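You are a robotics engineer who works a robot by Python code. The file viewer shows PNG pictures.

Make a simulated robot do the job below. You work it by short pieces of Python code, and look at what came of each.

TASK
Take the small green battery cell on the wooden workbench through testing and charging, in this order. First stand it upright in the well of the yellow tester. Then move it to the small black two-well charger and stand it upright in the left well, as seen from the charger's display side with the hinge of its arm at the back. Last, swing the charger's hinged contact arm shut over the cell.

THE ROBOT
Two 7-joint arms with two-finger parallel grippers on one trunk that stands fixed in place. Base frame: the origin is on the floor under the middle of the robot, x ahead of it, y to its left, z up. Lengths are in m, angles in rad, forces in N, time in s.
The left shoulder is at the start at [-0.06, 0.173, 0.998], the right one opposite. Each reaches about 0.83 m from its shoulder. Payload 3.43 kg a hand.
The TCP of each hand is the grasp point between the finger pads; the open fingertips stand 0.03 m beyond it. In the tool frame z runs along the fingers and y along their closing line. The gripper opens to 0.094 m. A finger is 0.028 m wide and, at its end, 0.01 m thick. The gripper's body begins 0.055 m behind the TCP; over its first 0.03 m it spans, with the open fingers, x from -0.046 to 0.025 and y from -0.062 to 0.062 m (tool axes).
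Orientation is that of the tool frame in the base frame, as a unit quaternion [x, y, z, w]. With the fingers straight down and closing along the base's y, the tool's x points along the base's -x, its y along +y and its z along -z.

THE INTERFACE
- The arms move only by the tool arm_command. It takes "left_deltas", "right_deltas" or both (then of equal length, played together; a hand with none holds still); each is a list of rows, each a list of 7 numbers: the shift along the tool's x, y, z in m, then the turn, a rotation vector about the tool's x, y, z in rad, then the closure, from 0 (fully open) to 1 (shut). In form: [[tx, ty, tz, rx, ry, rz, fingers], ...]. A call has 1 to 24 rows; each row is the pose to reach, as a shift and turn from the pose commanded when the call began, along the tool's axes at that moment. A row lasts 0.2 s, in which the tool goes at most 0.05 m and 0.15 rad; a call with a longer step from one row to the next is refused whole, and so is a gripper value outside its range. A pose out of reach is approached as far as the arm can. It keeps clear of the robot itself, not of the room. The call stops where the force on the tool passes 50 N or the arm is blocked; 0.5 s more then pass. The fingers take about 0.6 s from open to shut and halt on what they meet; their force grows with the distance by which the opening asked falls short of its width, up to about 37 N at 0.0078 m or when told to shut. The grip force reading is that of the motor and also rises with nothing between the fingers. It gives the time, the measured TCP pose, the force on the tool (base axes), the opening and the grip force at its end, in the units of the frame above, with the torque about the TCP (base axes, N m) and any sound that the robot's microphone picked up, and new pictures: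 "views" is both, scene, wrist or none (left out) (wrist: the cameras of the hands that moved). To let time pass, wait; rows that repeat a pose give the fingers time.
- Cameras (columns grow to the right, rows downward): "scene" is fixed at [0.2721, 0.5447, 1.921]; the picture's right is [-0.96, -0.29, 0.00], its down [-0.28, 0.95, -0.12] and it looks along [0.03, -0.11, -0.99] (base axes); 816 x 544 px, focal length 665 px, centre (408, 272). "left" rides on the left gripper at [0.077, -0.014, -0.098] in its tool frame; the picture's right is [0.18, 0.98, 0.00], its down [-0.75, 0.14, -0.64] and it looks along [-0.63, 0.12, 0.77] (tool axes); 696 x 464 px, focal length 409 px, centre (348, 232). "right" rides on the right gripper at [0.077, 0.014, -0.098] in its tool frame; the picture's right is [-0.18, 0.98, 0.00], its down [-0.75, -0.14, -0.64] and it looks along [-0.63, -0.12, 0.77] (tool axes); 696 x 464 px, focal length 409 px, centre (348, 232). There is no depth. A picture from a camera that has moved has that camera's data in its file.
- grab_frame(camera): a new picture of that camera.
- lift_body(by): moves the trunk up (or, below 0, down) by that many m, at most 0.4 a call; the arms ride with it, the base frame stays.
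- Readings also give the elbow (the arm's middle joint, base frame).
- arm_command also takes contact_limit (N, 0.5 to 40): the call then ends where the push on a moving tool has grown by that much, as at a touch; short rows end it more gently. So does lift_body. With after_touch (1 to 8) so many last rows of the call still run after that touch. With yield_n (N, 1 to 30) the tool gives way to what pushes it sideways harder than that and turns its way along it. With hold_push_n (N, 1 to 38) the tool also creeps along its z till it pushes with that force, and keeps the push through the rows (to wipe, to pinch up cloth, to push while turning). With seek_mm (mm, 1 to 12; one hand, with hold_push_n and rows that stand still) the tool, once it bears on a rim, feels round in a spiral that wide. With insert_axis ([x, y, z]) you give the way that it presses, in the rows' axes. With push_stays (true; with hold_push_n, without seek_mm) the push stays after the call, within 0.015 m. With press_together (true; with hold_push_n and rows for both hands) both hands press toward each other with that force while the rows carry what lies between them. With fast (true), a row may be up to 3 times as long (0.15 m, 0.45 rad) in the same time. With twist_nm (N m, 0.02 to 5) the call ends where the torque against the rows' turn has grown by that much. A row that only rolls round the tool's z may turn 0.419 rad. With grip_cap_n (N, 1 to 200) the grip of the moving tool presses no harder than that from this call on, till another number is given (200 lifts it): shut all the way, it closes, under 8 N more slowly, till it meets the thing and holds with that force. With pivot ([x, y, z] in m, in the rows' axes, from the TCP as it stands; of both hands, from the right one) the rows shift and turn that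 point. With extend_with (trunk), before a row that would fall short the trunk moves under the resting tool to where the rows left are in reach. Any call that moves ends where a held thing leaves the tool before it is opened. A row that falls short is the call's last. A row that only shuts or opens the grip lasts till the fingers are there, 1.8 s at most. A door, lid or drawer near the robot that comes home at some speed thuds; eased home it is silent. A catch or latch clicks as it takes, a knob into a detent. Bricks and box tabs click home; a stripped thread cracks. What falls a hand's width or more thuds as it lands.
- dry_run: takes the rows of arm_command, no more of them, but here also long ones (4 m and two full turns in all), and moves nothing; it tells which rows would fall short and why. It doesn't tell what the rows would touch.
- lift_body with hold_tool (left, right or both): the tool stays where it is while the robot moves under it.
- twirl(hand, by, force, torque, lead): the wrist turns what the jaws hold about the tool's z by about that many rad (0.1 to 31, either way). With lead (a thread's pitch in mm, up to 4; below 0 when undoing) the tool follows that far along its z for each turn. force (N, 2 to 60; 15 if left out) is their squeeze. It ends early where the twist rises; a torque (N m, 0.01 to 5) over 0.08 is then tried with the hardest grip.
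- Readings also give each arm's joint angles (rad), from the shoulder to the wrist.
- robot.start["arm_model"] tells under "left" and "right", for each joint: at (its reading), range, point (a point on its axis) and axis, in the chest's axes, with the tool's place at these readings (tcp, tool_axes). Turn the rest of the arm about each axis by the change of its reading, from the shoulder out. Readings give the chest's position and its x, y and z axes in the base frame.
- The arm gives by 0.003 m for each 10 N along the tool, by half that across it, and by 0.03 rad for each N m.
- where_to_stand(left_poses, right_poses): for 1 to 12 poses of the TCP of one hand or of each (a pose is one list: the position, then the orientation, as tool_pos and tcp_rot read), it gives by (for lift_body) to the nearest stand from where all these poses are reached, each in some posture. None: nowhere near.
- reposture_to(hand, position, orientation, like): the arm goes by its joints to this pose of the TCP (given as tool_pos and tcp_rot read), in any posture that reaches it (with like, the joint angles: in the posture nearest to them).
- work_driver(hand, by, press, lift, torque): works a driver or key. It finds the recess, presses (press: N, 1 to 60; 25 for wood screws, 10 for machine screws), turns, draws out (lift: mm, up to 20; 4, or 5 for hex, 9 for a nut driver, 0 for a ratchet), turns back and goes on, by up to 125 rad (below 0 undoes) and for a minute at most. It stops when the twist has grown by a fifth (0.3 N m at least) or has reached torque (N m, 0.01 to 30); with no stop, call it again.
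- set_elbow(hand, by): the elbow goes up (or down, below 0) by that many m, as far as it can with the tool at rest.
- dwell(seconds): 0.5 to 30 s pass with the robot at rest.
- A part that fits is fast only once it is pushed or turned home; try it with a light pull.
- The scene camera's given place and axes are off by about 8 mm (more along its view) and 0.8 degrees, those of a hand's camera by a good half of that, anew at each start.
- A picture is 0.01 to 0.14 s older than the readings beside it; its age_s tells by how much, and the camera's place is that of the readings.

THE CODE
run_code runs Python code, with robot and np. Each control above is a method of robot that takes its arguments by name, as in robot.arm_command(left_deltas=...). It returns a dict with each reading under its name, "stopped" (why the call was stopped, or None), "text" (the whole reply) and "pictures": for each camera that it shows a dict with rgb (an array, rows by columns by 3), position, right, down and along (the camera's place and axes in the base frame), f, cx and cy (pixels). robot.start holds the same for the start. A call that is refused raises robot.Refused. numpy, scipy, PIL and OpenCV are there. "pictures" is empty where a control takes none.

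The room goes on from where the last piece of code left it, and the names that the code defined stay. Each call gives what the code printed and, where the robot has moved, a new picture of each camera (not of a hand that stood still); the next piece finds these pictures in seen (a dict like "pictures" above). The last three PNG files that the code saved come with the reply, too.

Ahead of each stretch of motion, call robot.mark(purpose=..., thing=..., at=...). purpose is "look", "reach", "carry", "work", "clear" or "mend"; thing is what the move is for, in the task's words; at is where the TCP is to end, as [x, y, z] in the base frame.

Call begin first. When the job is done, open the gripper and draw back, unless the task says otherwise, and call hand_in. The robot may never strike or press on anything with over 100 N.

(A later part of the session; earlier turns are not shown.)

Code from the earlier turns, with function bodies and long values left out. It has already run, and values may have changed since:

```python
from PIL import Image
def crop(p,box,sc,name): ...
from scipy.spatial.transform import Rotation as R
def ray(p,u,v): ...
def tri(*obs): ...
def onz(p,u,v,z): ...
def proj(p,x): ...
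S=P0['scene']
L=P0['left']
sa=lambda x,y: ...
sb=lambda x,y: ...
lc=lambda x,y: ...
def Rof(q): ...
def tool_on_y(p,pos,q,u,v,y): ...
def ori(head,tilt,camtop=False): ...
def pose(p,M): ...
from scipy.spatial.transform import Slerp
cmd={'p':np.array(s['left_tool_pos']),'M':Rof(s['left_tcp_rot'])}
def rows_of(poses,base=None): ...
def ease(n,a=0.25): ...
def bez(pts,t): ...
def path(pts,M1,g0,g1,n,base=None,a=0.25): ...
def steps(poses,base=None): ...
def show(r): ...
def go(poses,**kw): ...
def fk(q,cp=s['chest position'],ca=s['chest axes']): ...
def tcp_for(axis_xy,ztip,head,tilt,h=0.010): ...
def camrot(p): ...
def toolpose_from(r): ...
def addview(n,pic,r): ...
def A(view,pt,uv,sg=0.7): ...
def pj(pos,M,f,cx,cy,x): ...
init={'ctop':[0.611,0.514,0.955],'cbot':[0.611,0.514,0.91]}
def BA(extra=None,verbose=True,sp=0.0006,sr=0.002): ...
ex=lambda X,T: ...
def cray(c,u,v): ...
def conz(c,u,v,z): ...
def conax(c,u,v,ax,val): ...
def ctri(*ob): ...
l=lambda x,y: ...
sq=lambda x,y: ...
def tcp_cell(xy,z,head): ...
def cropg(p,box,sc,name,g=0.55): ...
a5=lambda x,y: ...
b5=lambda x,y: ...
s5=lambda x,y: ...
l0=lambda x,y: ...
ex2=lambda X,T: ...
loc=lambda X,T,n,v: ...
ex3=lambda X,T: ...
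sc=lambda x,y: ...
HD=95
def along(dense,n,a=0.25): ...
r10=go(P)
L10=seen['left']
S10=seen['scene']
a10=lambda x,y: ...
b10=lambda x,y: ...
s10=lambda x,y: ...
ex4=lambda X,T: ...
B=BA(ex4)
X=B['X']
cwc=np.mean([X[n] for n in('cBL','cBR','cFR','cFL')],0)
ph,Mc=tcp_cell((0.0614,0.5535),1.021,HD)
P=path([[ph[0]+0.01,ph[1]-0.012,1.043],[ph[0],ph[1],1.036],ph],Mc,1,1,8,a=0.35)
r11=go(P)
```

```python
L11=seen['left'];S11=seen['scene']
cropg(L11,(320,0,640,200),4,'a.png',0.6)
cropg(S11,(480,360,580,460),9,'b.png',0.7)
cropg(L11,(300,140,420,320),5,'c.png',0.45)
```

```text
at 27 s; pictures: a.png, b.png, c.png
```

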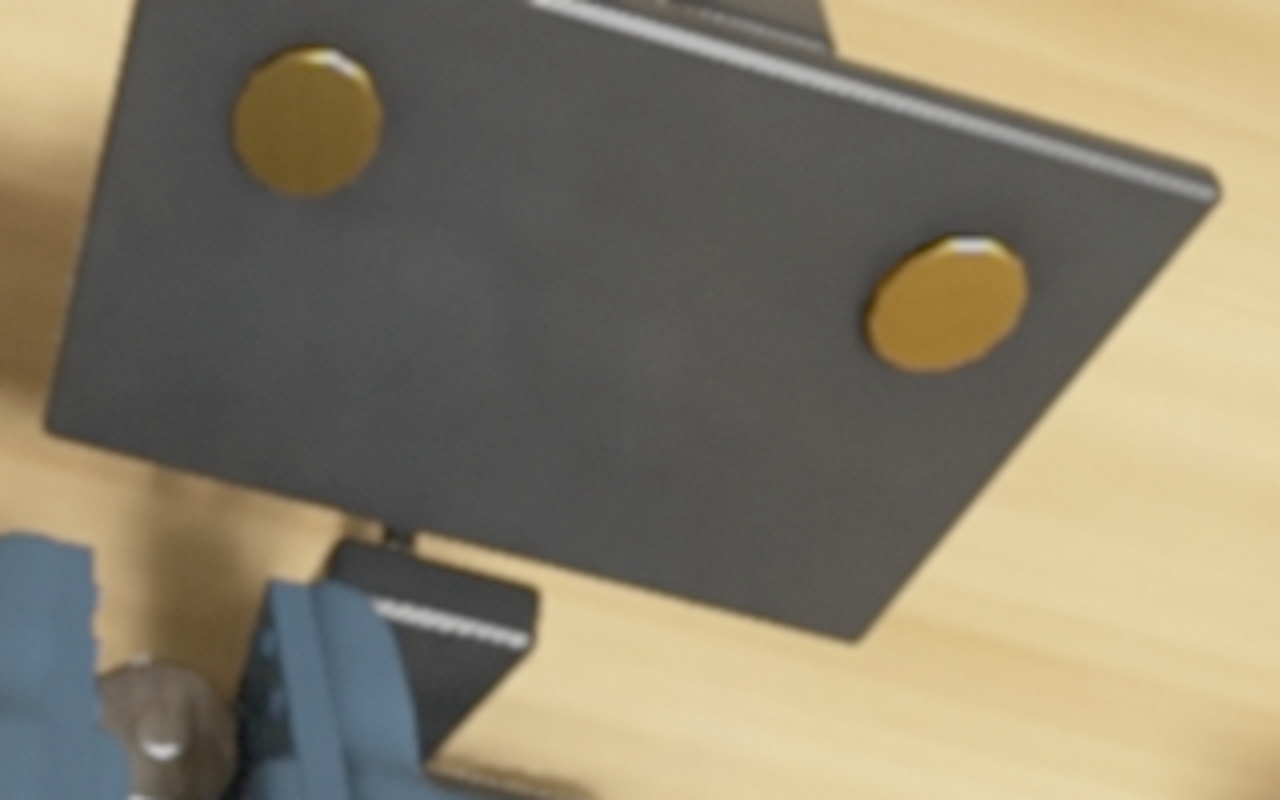

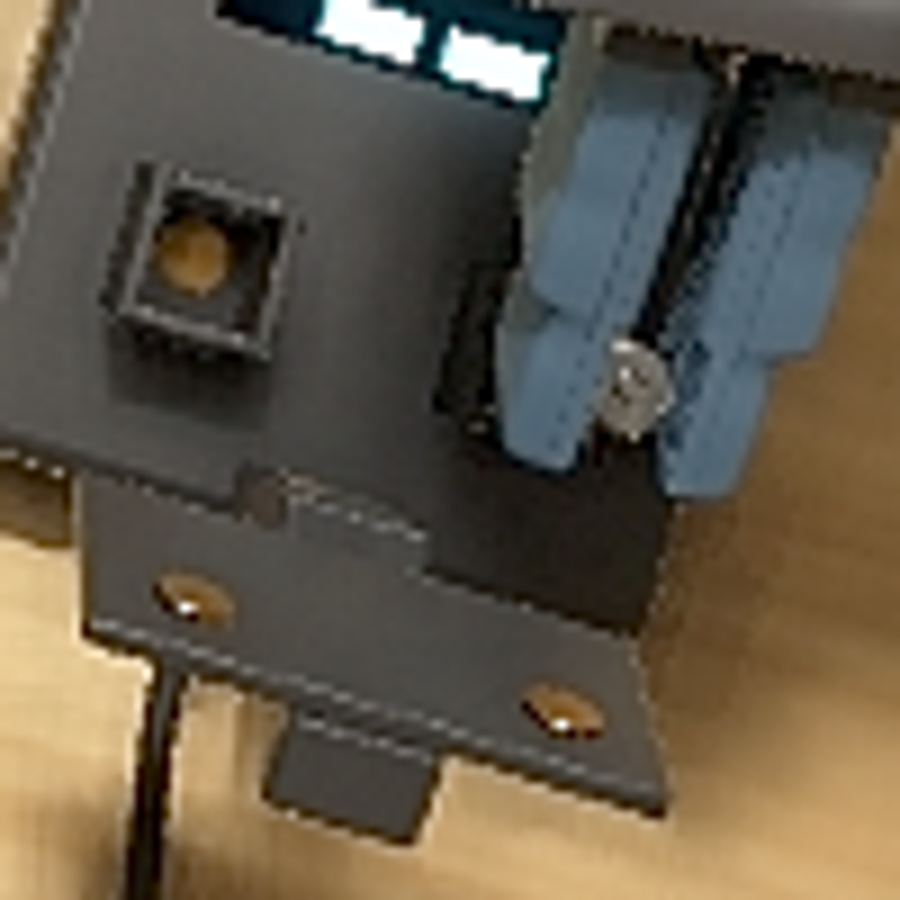

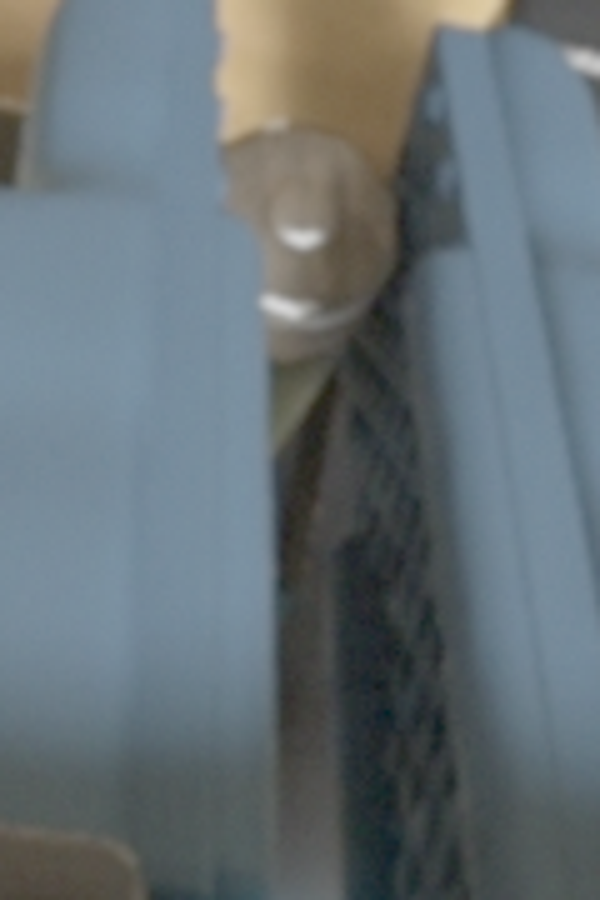

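```python
addview('L11',L11,r11)
a11=lambda x,y:(320+x/4,y/4);s11=lambda x,y:(480+x/9,360+y/9)
A('L11','cconR',a11(948,304),0.5);A('L11','cconL',a11(307,121),0.5);A('S','cconL',s11(563,712),0.6)
A('L11','cplR',a11(858,645),0.6);A('L11','cplL',a11(44,432),0.6);A('L11','cpoR',a11(534,643),0.7)
A('L11','cptR',a11(1224,198),0.7);A('S','cptR',s11(84,622),0.8)
A('S','held11',s11(628,387),0.6);A('L11','held11',b10(719,744),0.7);init['held11']=[0.062,0.553,1.013]
ex5=lambda X,T:ex4(X,T)+[(X['cconL'][2]-X['cconR'][2])/0.0003]+list((loc(X,T,'held11','L11')-loc(X,T,'held10','L10'))/0.0002)
B=BA(ex5,verbose=False);X=B['X'];cwc=np.mean([X[n] for n in('cBL','cBR','cFR','cFL')],0)
for n in X:
    if n[0]=='c': print(n,X[n].round(4))
print('well',cwc.round(4),'cell-well',(X['held11']-cwc).round(4),B['tools']['L11'][0].round(4))
```

```text
cBL [0.05   0.5665 0.9594]
cBR [0.0737 0.5661 0.9593]
cFL [0.0499 0.5411 0.9594]
cFR [0.0738 0.5414 0.9594]
cbot [0.6051 0.5133 0.9113]
cconL [0.0623 0.6004 1.0304]
cconR [0.1178 0.6003 1.0304]
cplL [0.0471 0.5897 0.995 ]
cplR [0.133  0.5898 0.9949]
cpoL [0.0795 0.5833 0.9887]
cpoR [0.1012 0.5841 0.9887]
cptR [0.1341 0.6079 1.0407]
cs1 [0.1401 0.499  0.9375]
cs2 [0.0404 0.4991 0.9375]
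ctop [0.6051 0.5134 0.9586]
well [0.0619 0.5537 0.9594] cell-well [ 0.0004 -0.0011  0.0537] [0.0636 0.5366 1.0209]
at 27 s; pictures: none, as the robot has not moved
```

```python
p0=cmd['p'].copy();xy=p0[:2]+[-0.0004,0.0009]
zs=[1.017,1.013,1.009,1.005,1.0015,0.999,0.997,0.9955,0.994,0.9928,0.9916,0.9906]
P=[(np.array([xy[0],xy[1],z]),Mc,1.0) for z in zs]
r12=go(P,contact_limit=3);print(r12['stopped'])
```

```text
time: 30.0
left_tool_pos: [0.063, 0.5371, 0.9939]
left_tcp_rot: [0.597, 0.65, 0.317, -0.347]
left_force: [0.2, 0.3, 1.0]
left_ft_torque: [0.04, 0.0, 0.0]
left_opening: 0.0131
left_gripper_force: 23.7
left_joint angles: [1.175, -0.405, 0.241, 2.503, -1.852, 0.583, -0.791]
left_elbow: [-0.0404, 0.192, 1.3193]
right_tool_pos: [0.2957, 0.0157, 1.1495]
right_tcp_rot: [0.0, 1.0, 0.0, -0.001]
right_force: [-0.9, 0.1, 0.4]
right_ft_torque: [-0.01, -0.01, 0.01]
right_opening: 0.0939
right_gripper_force: 0.1
right_joint angles: [-0.885, 0.328, -0.103, 1.29, -0.319, 1.665, 0.75]
right_elbow: [0.0749, -0.1754, 1.2907]
left joints allow a turn about the tool's z of: [3.316, -3.84]
trunk travel left (down, up): [-0.275, 0.061]
chest position: [-0.0886, -0.0003, 1.0012]
chest axes: [[0.9891, 0.0, -0.1473], [0.0, 1.0, 0.0], [0.1473, 0.0, 0.9891]]
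stopped in row 12 (left hand): the force on the tool chan
err mm [ 0.6 -1.1  3.3] rot [ 0.0011  0.0023 -0.0011]
stopped in row 12 (left hand): the force on the tool changed by as much as was asked; the commanded pose now lies on the row's line, as far along as the tool got
at 30 s; pictures: scene, left
```

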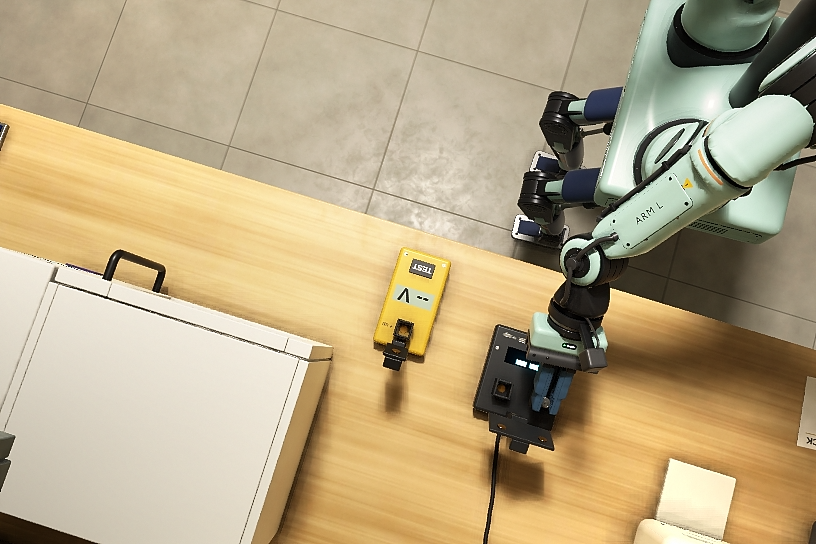

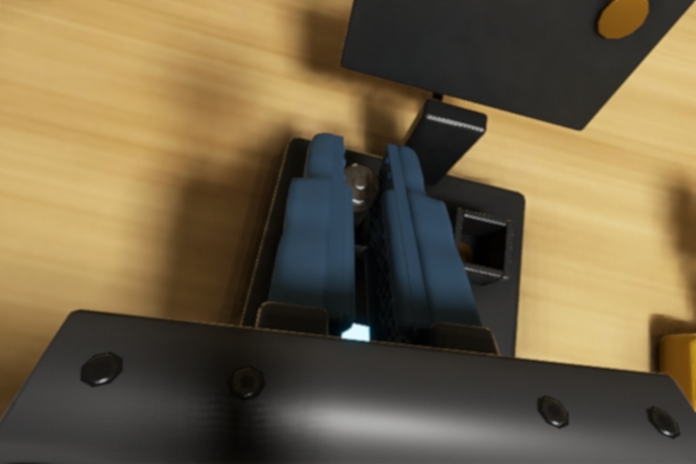

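```python
robot.mark(purpose='clear',thing='green battery cell standing in the left well of the charger',at=[float(a) for a in cmd['p']])
G=0.56
r13=go([(cmd['p'].copy(),cmd['M'],G)])
CT=np.array([-0.0137,0,0.0275])   # leading lower corner of the fingertips
H=np.array([0.591,0.9945]);T2=15
Ms=ori(90,T2,True)
C0=cmd['p']+cmd['M']@CT
C1=np.array([0.0902,0.625,1.026])
dense=[bez([C0,C0+[0,-0.004,0.06],[0.066,0.545,1.08],[0.0902,0.60,1.09],[0.0902,0.642,1.085],C1],t) for t in np.linspace(0,1,300)]
n=16;pts=along(dense,n,0.3);e=ease(n,0.3)
sl=Slerp([0,1],R.from_matrix([cmd['M'],Ms]))
sm=lambda t:(lambda u:u*u*(3-2*u))(np.clip(t,0,1))
Pover=[]
for c,t in zip(pts,e):
    M=sl(0.5*sm((t-0.03)/0.87)+0.5*np.clip((t-0.03)/0.87,0,1)).as_matrix();Pover.append((c-M@CT,M,G))
plate=np.array([[0.5897,0.995]+(np.array([0.6079,1.0407])-[0.5897,0.995])*a+b*np.array([0.929,-0.37]) for a in np.linspace(0,1,20) for b in (0,0.005)])
for (p,M,g),c in zip(Pover,pts):
    loc_=np.array([M.T@(np.r_[p[0],q]-p) for q in plate])
    d=np.hypot(np.maximum(np.abs(loc_[:,0])-0.014,0),np.maximum(loc_[:,2]-0.029,0)).min()
    print(c.round(4),round(d,4))
print(steps(Pover),robot.dry_run(left_deltas=rows_of(Pover))['text'])
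def arcC(th):
    th=np.radians(th);t=np.radians(T2);u=np.array([-np.cos(th),np.sin(th)]);nn=np.array([np.sin(th),np.cos(th)])
    if th>np.pi/2-t: q=H+0.049*u+0.003*nn+0.012*np.array([np.sin(t),-np.cos(t)])
    else: q=H+0.037*u+0.003*nn
    return np.r_[0.0902,q]
print(robot.dry_run(left_deltas=rows_of(Pover[3::4]+[(arcC(a)-Ms@CT,Ms,G) for a in (112,90,60,30,0,-5)]))['text'])
```

```text
{'stopped': None, 'time': 30.6, 'left_tool_pos': [0.063, 0.5371, 0.9938], 'left_tcp_rot': [0.597, 0.65, 0.317, -0.347], 'left_force': [0.6, 0.2, 0.8], 'left_mean force': [-0.11, -0.03, 0.07], 'left_ft_torque': [0.03, -0.03, 0.01], 'left_opening': 0.0411, 'left_gripper_force': 0.0, 'left_joint angles': [1.175, -0.405, 0.241, 2.505, -1.852, 0.583, -0.791], 'left_elbow': [-0.0404, 0.192, 1.3193], "left joints allow a turn about the tool's z of": [3.316, -3.84], 'chest position': [-0.0885, -0.0003, 1.0013]}
err mm [ 0.   0.  -0.1] rot [0. 0. 0.]
[0.0616 0.5521 0.9691] 0.021
[0.0617 0.5517 0.9748] 0.021
[0.0618 0.5512 0.9843] 0.0236
[0.0623 0.5508 0.9975] 0.0278
[0.0634 0.5513 1.0145] 0.0319
[0.0656 0.5541 1.0323] 0.0339
[0.069  0.5602 1.049 ] 0.035
[0.0735 0.5706 1.0631] 0.0377
[0.0788 0.585  1.0725] 0.0374
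[0.0839 0.602  1.0756] 0.0338
[0.088  0.6185 1.0698] 0.0296
[0.0898 0.6272 1.0557] 0.0213
[0.0901 0.6281 1.0426] 0.0157
[0.0902 0.6268 1.0333] 0.012
[0.0902 0.6255 1.0278] 0.0094
[0.0902 0.625  1.026 ] 0.0084
(np.float64(0.0204), 0.0924) every row is in reach
every row is in reach
at 31 s; pictures: scene, left
```

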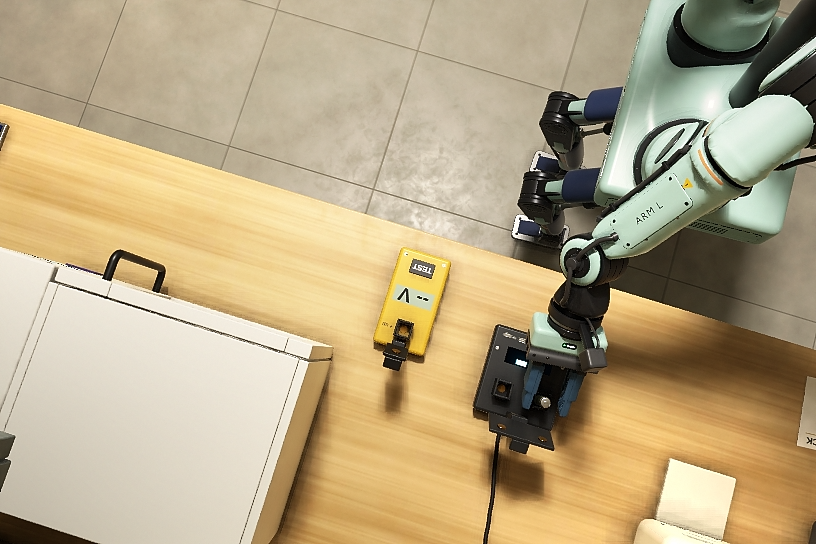

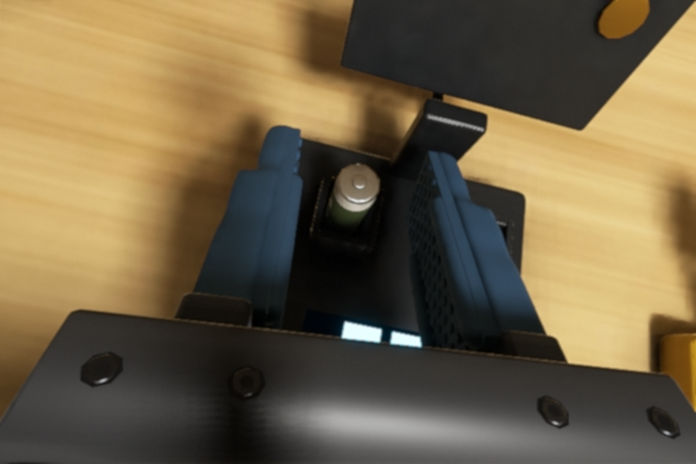

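```python
robot.mark(purpose='reach',thing="charger's hinged contact arm",at=[float(a) for a in Pover[-1][0]])
r14=go(Pover)
```

```text
{'stopped': None, 'time': 34.2, 'left_tool_pos': [0.0888, 0.6325, 1.0542], 'left_tcp_rot': [0.7, 0.702, 0.092, -0.091], 'left_force': [0.0, -0.1, 0.2], 'left_ft_torque': [-0.01, 0.02, 0.01], 'left_opening': 0.0411, 'left_gripper_force': 0.0, 'left_joint angles': [0.607, -0.072, -0.553, 1.504, -0.145, 1.077, -2.719], 'left_elbow': [-0.0183, 0.302, 1.2928], "left joints allow a turn about the tool's z of": [0.175, -5.76], 'chest position': [-0.0885, -0.0003, 1.0013]}
err mm [-1.4  1.4 -1.9] rot [-0.0022 -0.0018  0.0026]
at 34 s; pictures: scene, left
```

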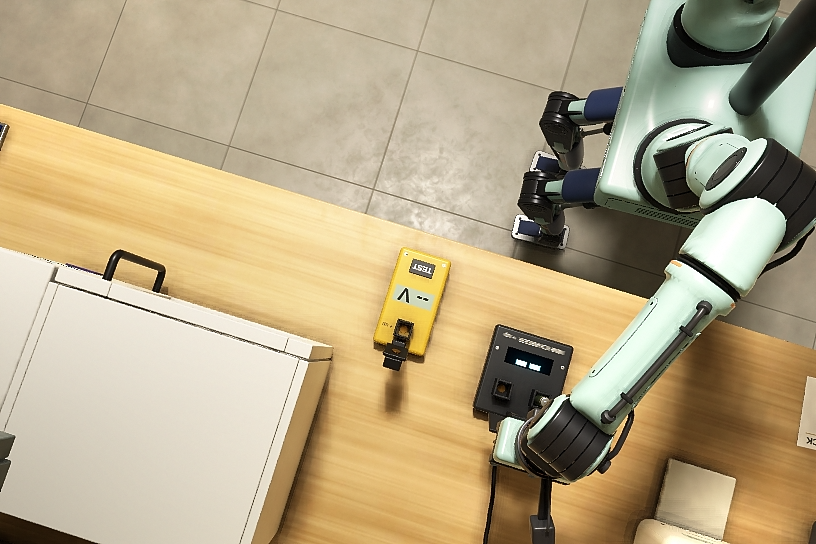

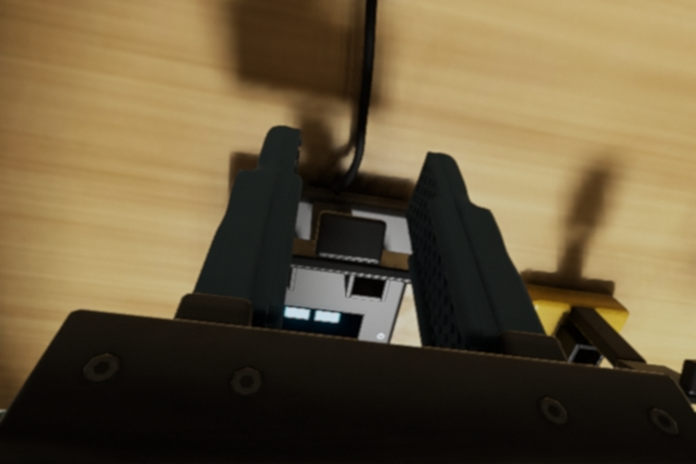

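```python
angs=[114,109,102,94,86,78,70,62,54,46,38,31,24,18,13,9,6,3.5,1,-1.5,-4,-6.5]
Parc=[(arcC(a)+[0.001,0,0.0005]-Ms@CT,Ms,G) for a in angs]
d=robot.dry_run(left_deltas=rows_of(Parc))['text'];print(steps(Parc),d)
print(np.array([p+Ms@CT for p,_,_ in Parc]).round(4)[[0,1,5,6,17,18,-1]])
if d.startswith('every'):
    robot.mark(purpose='work',thing="charger's hinged contact arm, swung shut over the cell",at=[float(a) for a in arcC(0)-Ms@CT])
    r15=go(Parc,contact_limit=4);print(r15['stopped']);print(r15['text'][900:])
    tp,tM=toolpose_from(r15);print('corner',(tp+tM@CT).round(4))
```

```text
(np.float64(0.0083), 0.0) every row is in reach
[[0.0912 0.6168 1.027 ]
 [0.0912 0.6129 1.0288]
 [0.0912 0.5869 1.032 ]
 [0.0912 0.5812 1.0308]
 [0.0912 0.5543 1.0003]
 [0.0912 0.5541 0.9986]
 [0.0912 0.5539 0.9938]]
time: 39.7
left_tool_pos: [0.0909, 0.5599, 1.0261]
left_tcp_rot: [0.701, 0.701, 0.093, -0.092]
left_force: [0.2, -0.2, 0.2]
left_ft_torque: [0.04, 0.0, -0.03]
left_opening: 0.0411
left_gripper_force: 0.2
left_joint angles: [0.588, -0.265, -0.393, 1.847, -0.356, 0.958, -2.456]
left_elbow: [-0.0645, 0.2669, 1.3082]
right_tool_pos: [0.2957, 0.0157, 1.1495]
right_tcp_rot: [0.0, 1.0, 0.0, -0.001]
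right_force: [0.6, -0.4, -0.3]
right_ft_torque: [0.01, -0.05, -0.05]
right_opening: 0.0939
right_gripper_force: 0.1
right_joint angles: [-0.885, 0.328, -0.103, 1.29, -0.319, 1.665, 0.75]
right_elbow: [0.0749, -0.1754, 1.2907]
left joints allow a turn about the tool's z of: [1.222, -6.109]
trunk travel left (down, up): [-0.275, 0.061]
chest position: [-0.0886, -0.0004, 1.0012]
chest axes: [[0.9891, 0.0, -0.1473], [0.0, 1.0, 0.0001], [0.1473, -0.0001, 0.9891]]
heard: thud
stopped in row 22 (left hand):
err mm [-0.3 -0.1  2.2] rot [ 0.0006 -0.0014 -0.0002]
stopped in row 22 (left hand): the force on the tool changed by as much as was asked; the commanded pose now lies on the row's line, as far along as the tool got
 the force on the tool changed by as much as was asked; the commanded pose now lies on the row's line, as far along as the tool got
corner [0.0909 0.5538 0.996 ]
at 40 s; pictures: scene, left
```

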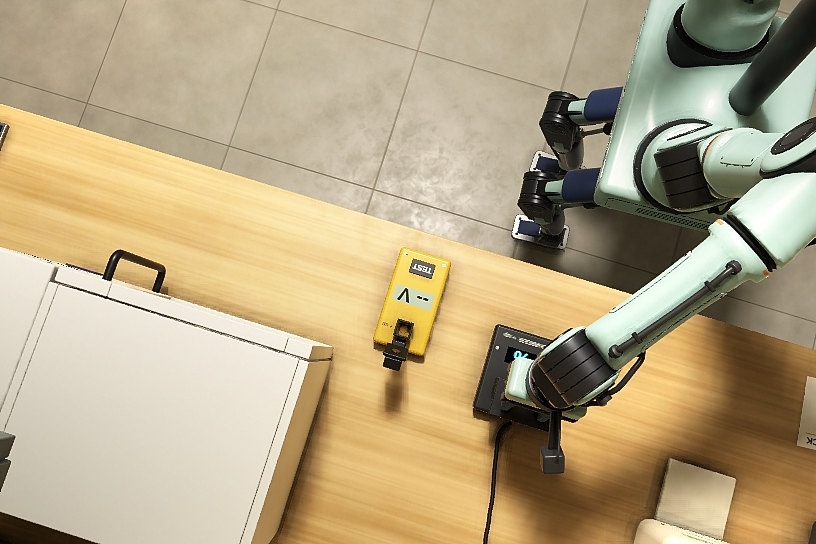

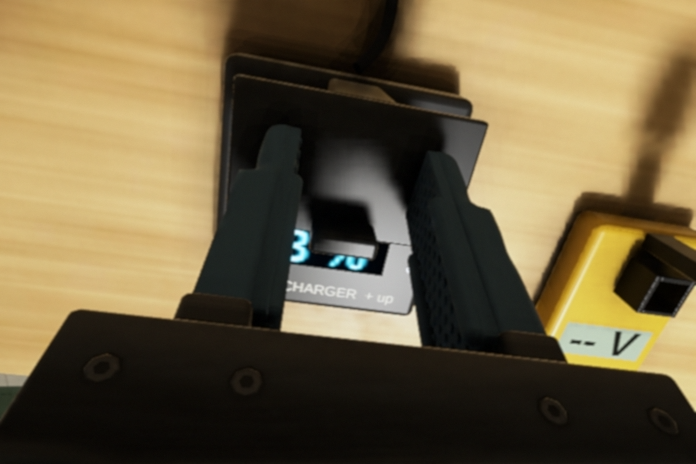

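```python
p0=cmd['p'].copy();pe=np.array([0.12,0.42,1.14]);Me=ori(90,48,True)
n=13;e=ease(n,0.35)
pts=along([bez([p0,p0+[0,0,0.09],[0.10,0.51,1.14],pe],t) for t in np.linspace(0,1,200)],n,0.35)
sl=Slerp([0,1],R.from_matrix([cmd['M'],Me]))
P=[(p,sl(np.clip((t-0.08)/0.92,0,1)).as_matrix(),float(G*(1-np.clip((t-0.08)/0.7,0,1)))) for p,t in zip(pts,e)]
d=robot.dry_run(left_deltas=rows_of(P))['text'];print(steps(P),d)
if d.startswith('every'):
    robot.mark(purpose='clear',thing='charger with its contact arm shut',at=[float(a) for a in pe])
    r16=go(P);print([l for l in r16['text'].split('\n') if 'heard' in l])
```

```text
(np.float64(0.0251), 0.074) every row is in reach
{'stopped': None, 'time': 42.8, 'left_tool_pos': [0.1208, 0.4223, 1.141], 'left_tcp_rot': [0.646, 0.647, 0.285, -0.287], 'left_force': [-0.4, -1.5, 0.2], 'left_ft_torque': [0.02, 0.0, 0.02], 'left_opening': 0.0939, 'left_gripper_force': 0.1, 'left_joint angles': [0.808, -0.738, 0.375, 2.189, -0.824, 1.049, -1.759], 'left_elbow': [-0.1374, 0.1242, 1.3058], "left joints allow a turn about the tool's z of": [1.396, -0.873], 'chest position': [-0.0887, -0.0003, 1.001]}
err mm [0.8 2.3 1. ] rot [-0.0048  0.002   0.0024]
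[]
at 43 s; pictures: scene, left
```

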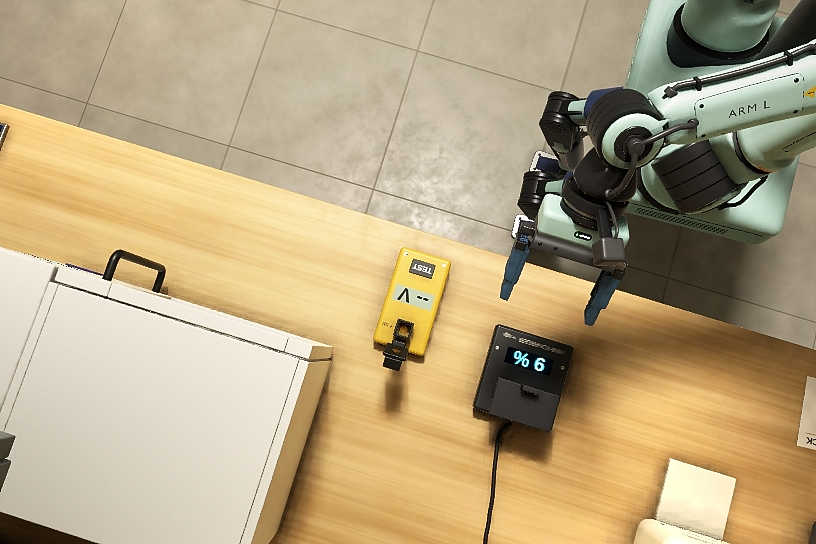

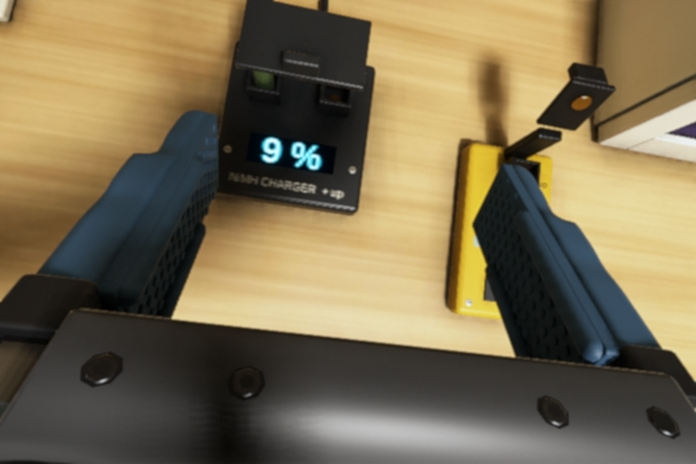

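```python
Lf=seen['left'];Sf=seen['scene']
cropg(Lf,(210,0,390,220),5,'a.png',0.65)
df=np.abs(Sf['rgb'].astype(int)-S['rgb'].astype(int)).sum(2).clip(0,255).astype(np.uint8)
Image.fromarray(df).save('b.png')
tp,tM=toolpose_from(r16);cf=(tp+tM@B['hc'],tM@B['hM'],L['f'],348,232)
print('arm front corners',ctri((cf,236,65),(B['cams']['S'],560,394)),ctri((cf,364,87),(B['cams']['S'],497,376)))
print('screws',conz(cf,228,149,0.9375),conz(cf,353,170,0.9375),X['cs2'].round(4),X['cs1'].round(4))
```

```text
arm front corners (array([0.0486, 0.5374, 1.0024]), [0.0005, 0.0005]) (array([0.1353, 0.5403, 0.9981]), [0.0024, 0.0024])
screws [0.0395 0.5009 0.9375] [0.14   0.5007 0.9375] [0.0404 0.4991 0.9375] [0.1401 0.499  0.9375]
at 43 s; pictures: a.png, b.png
```

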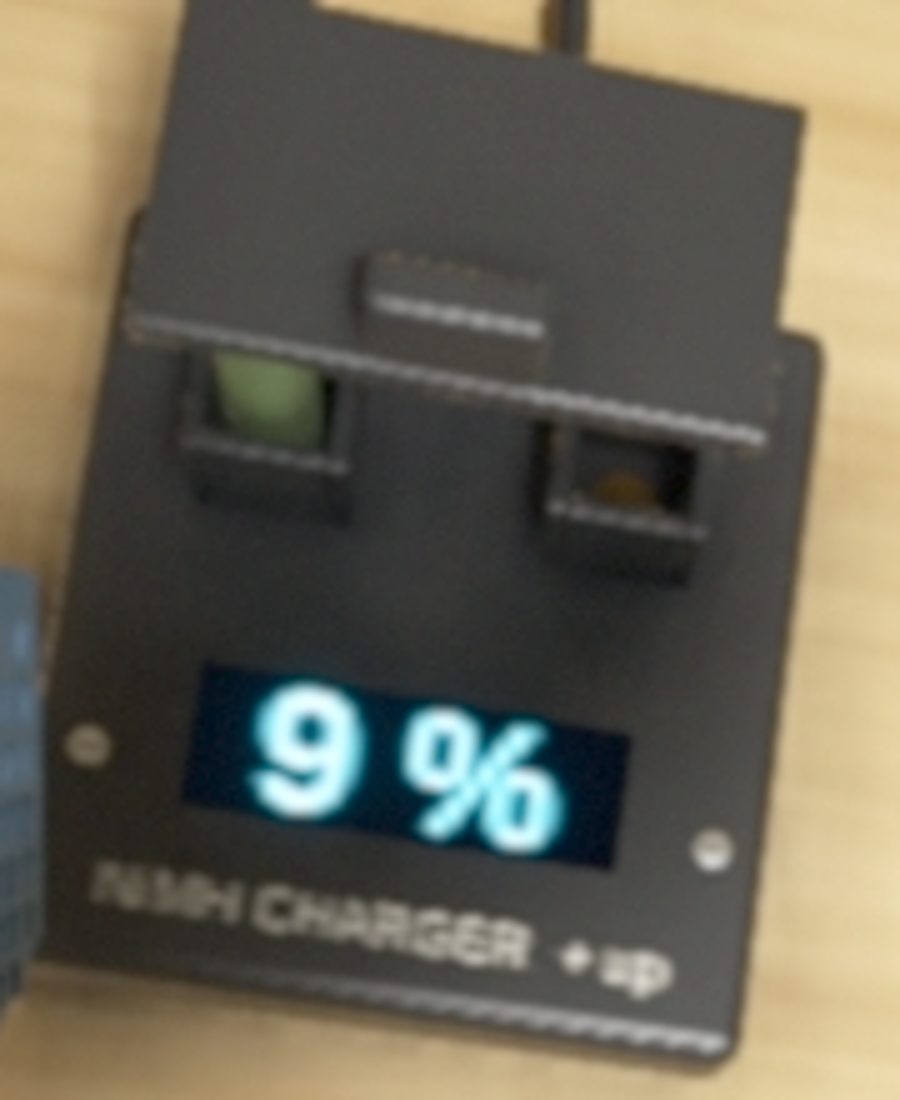

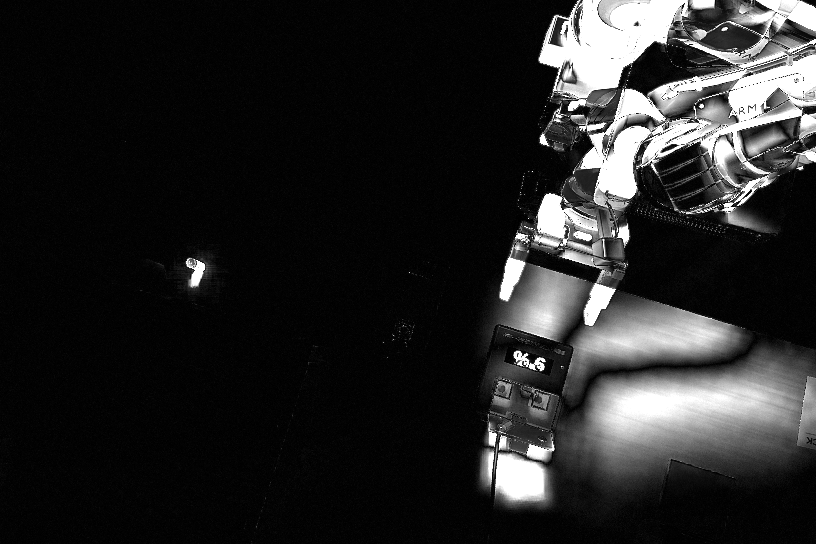

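Request:
hand_in()

```text
Handed in.
```

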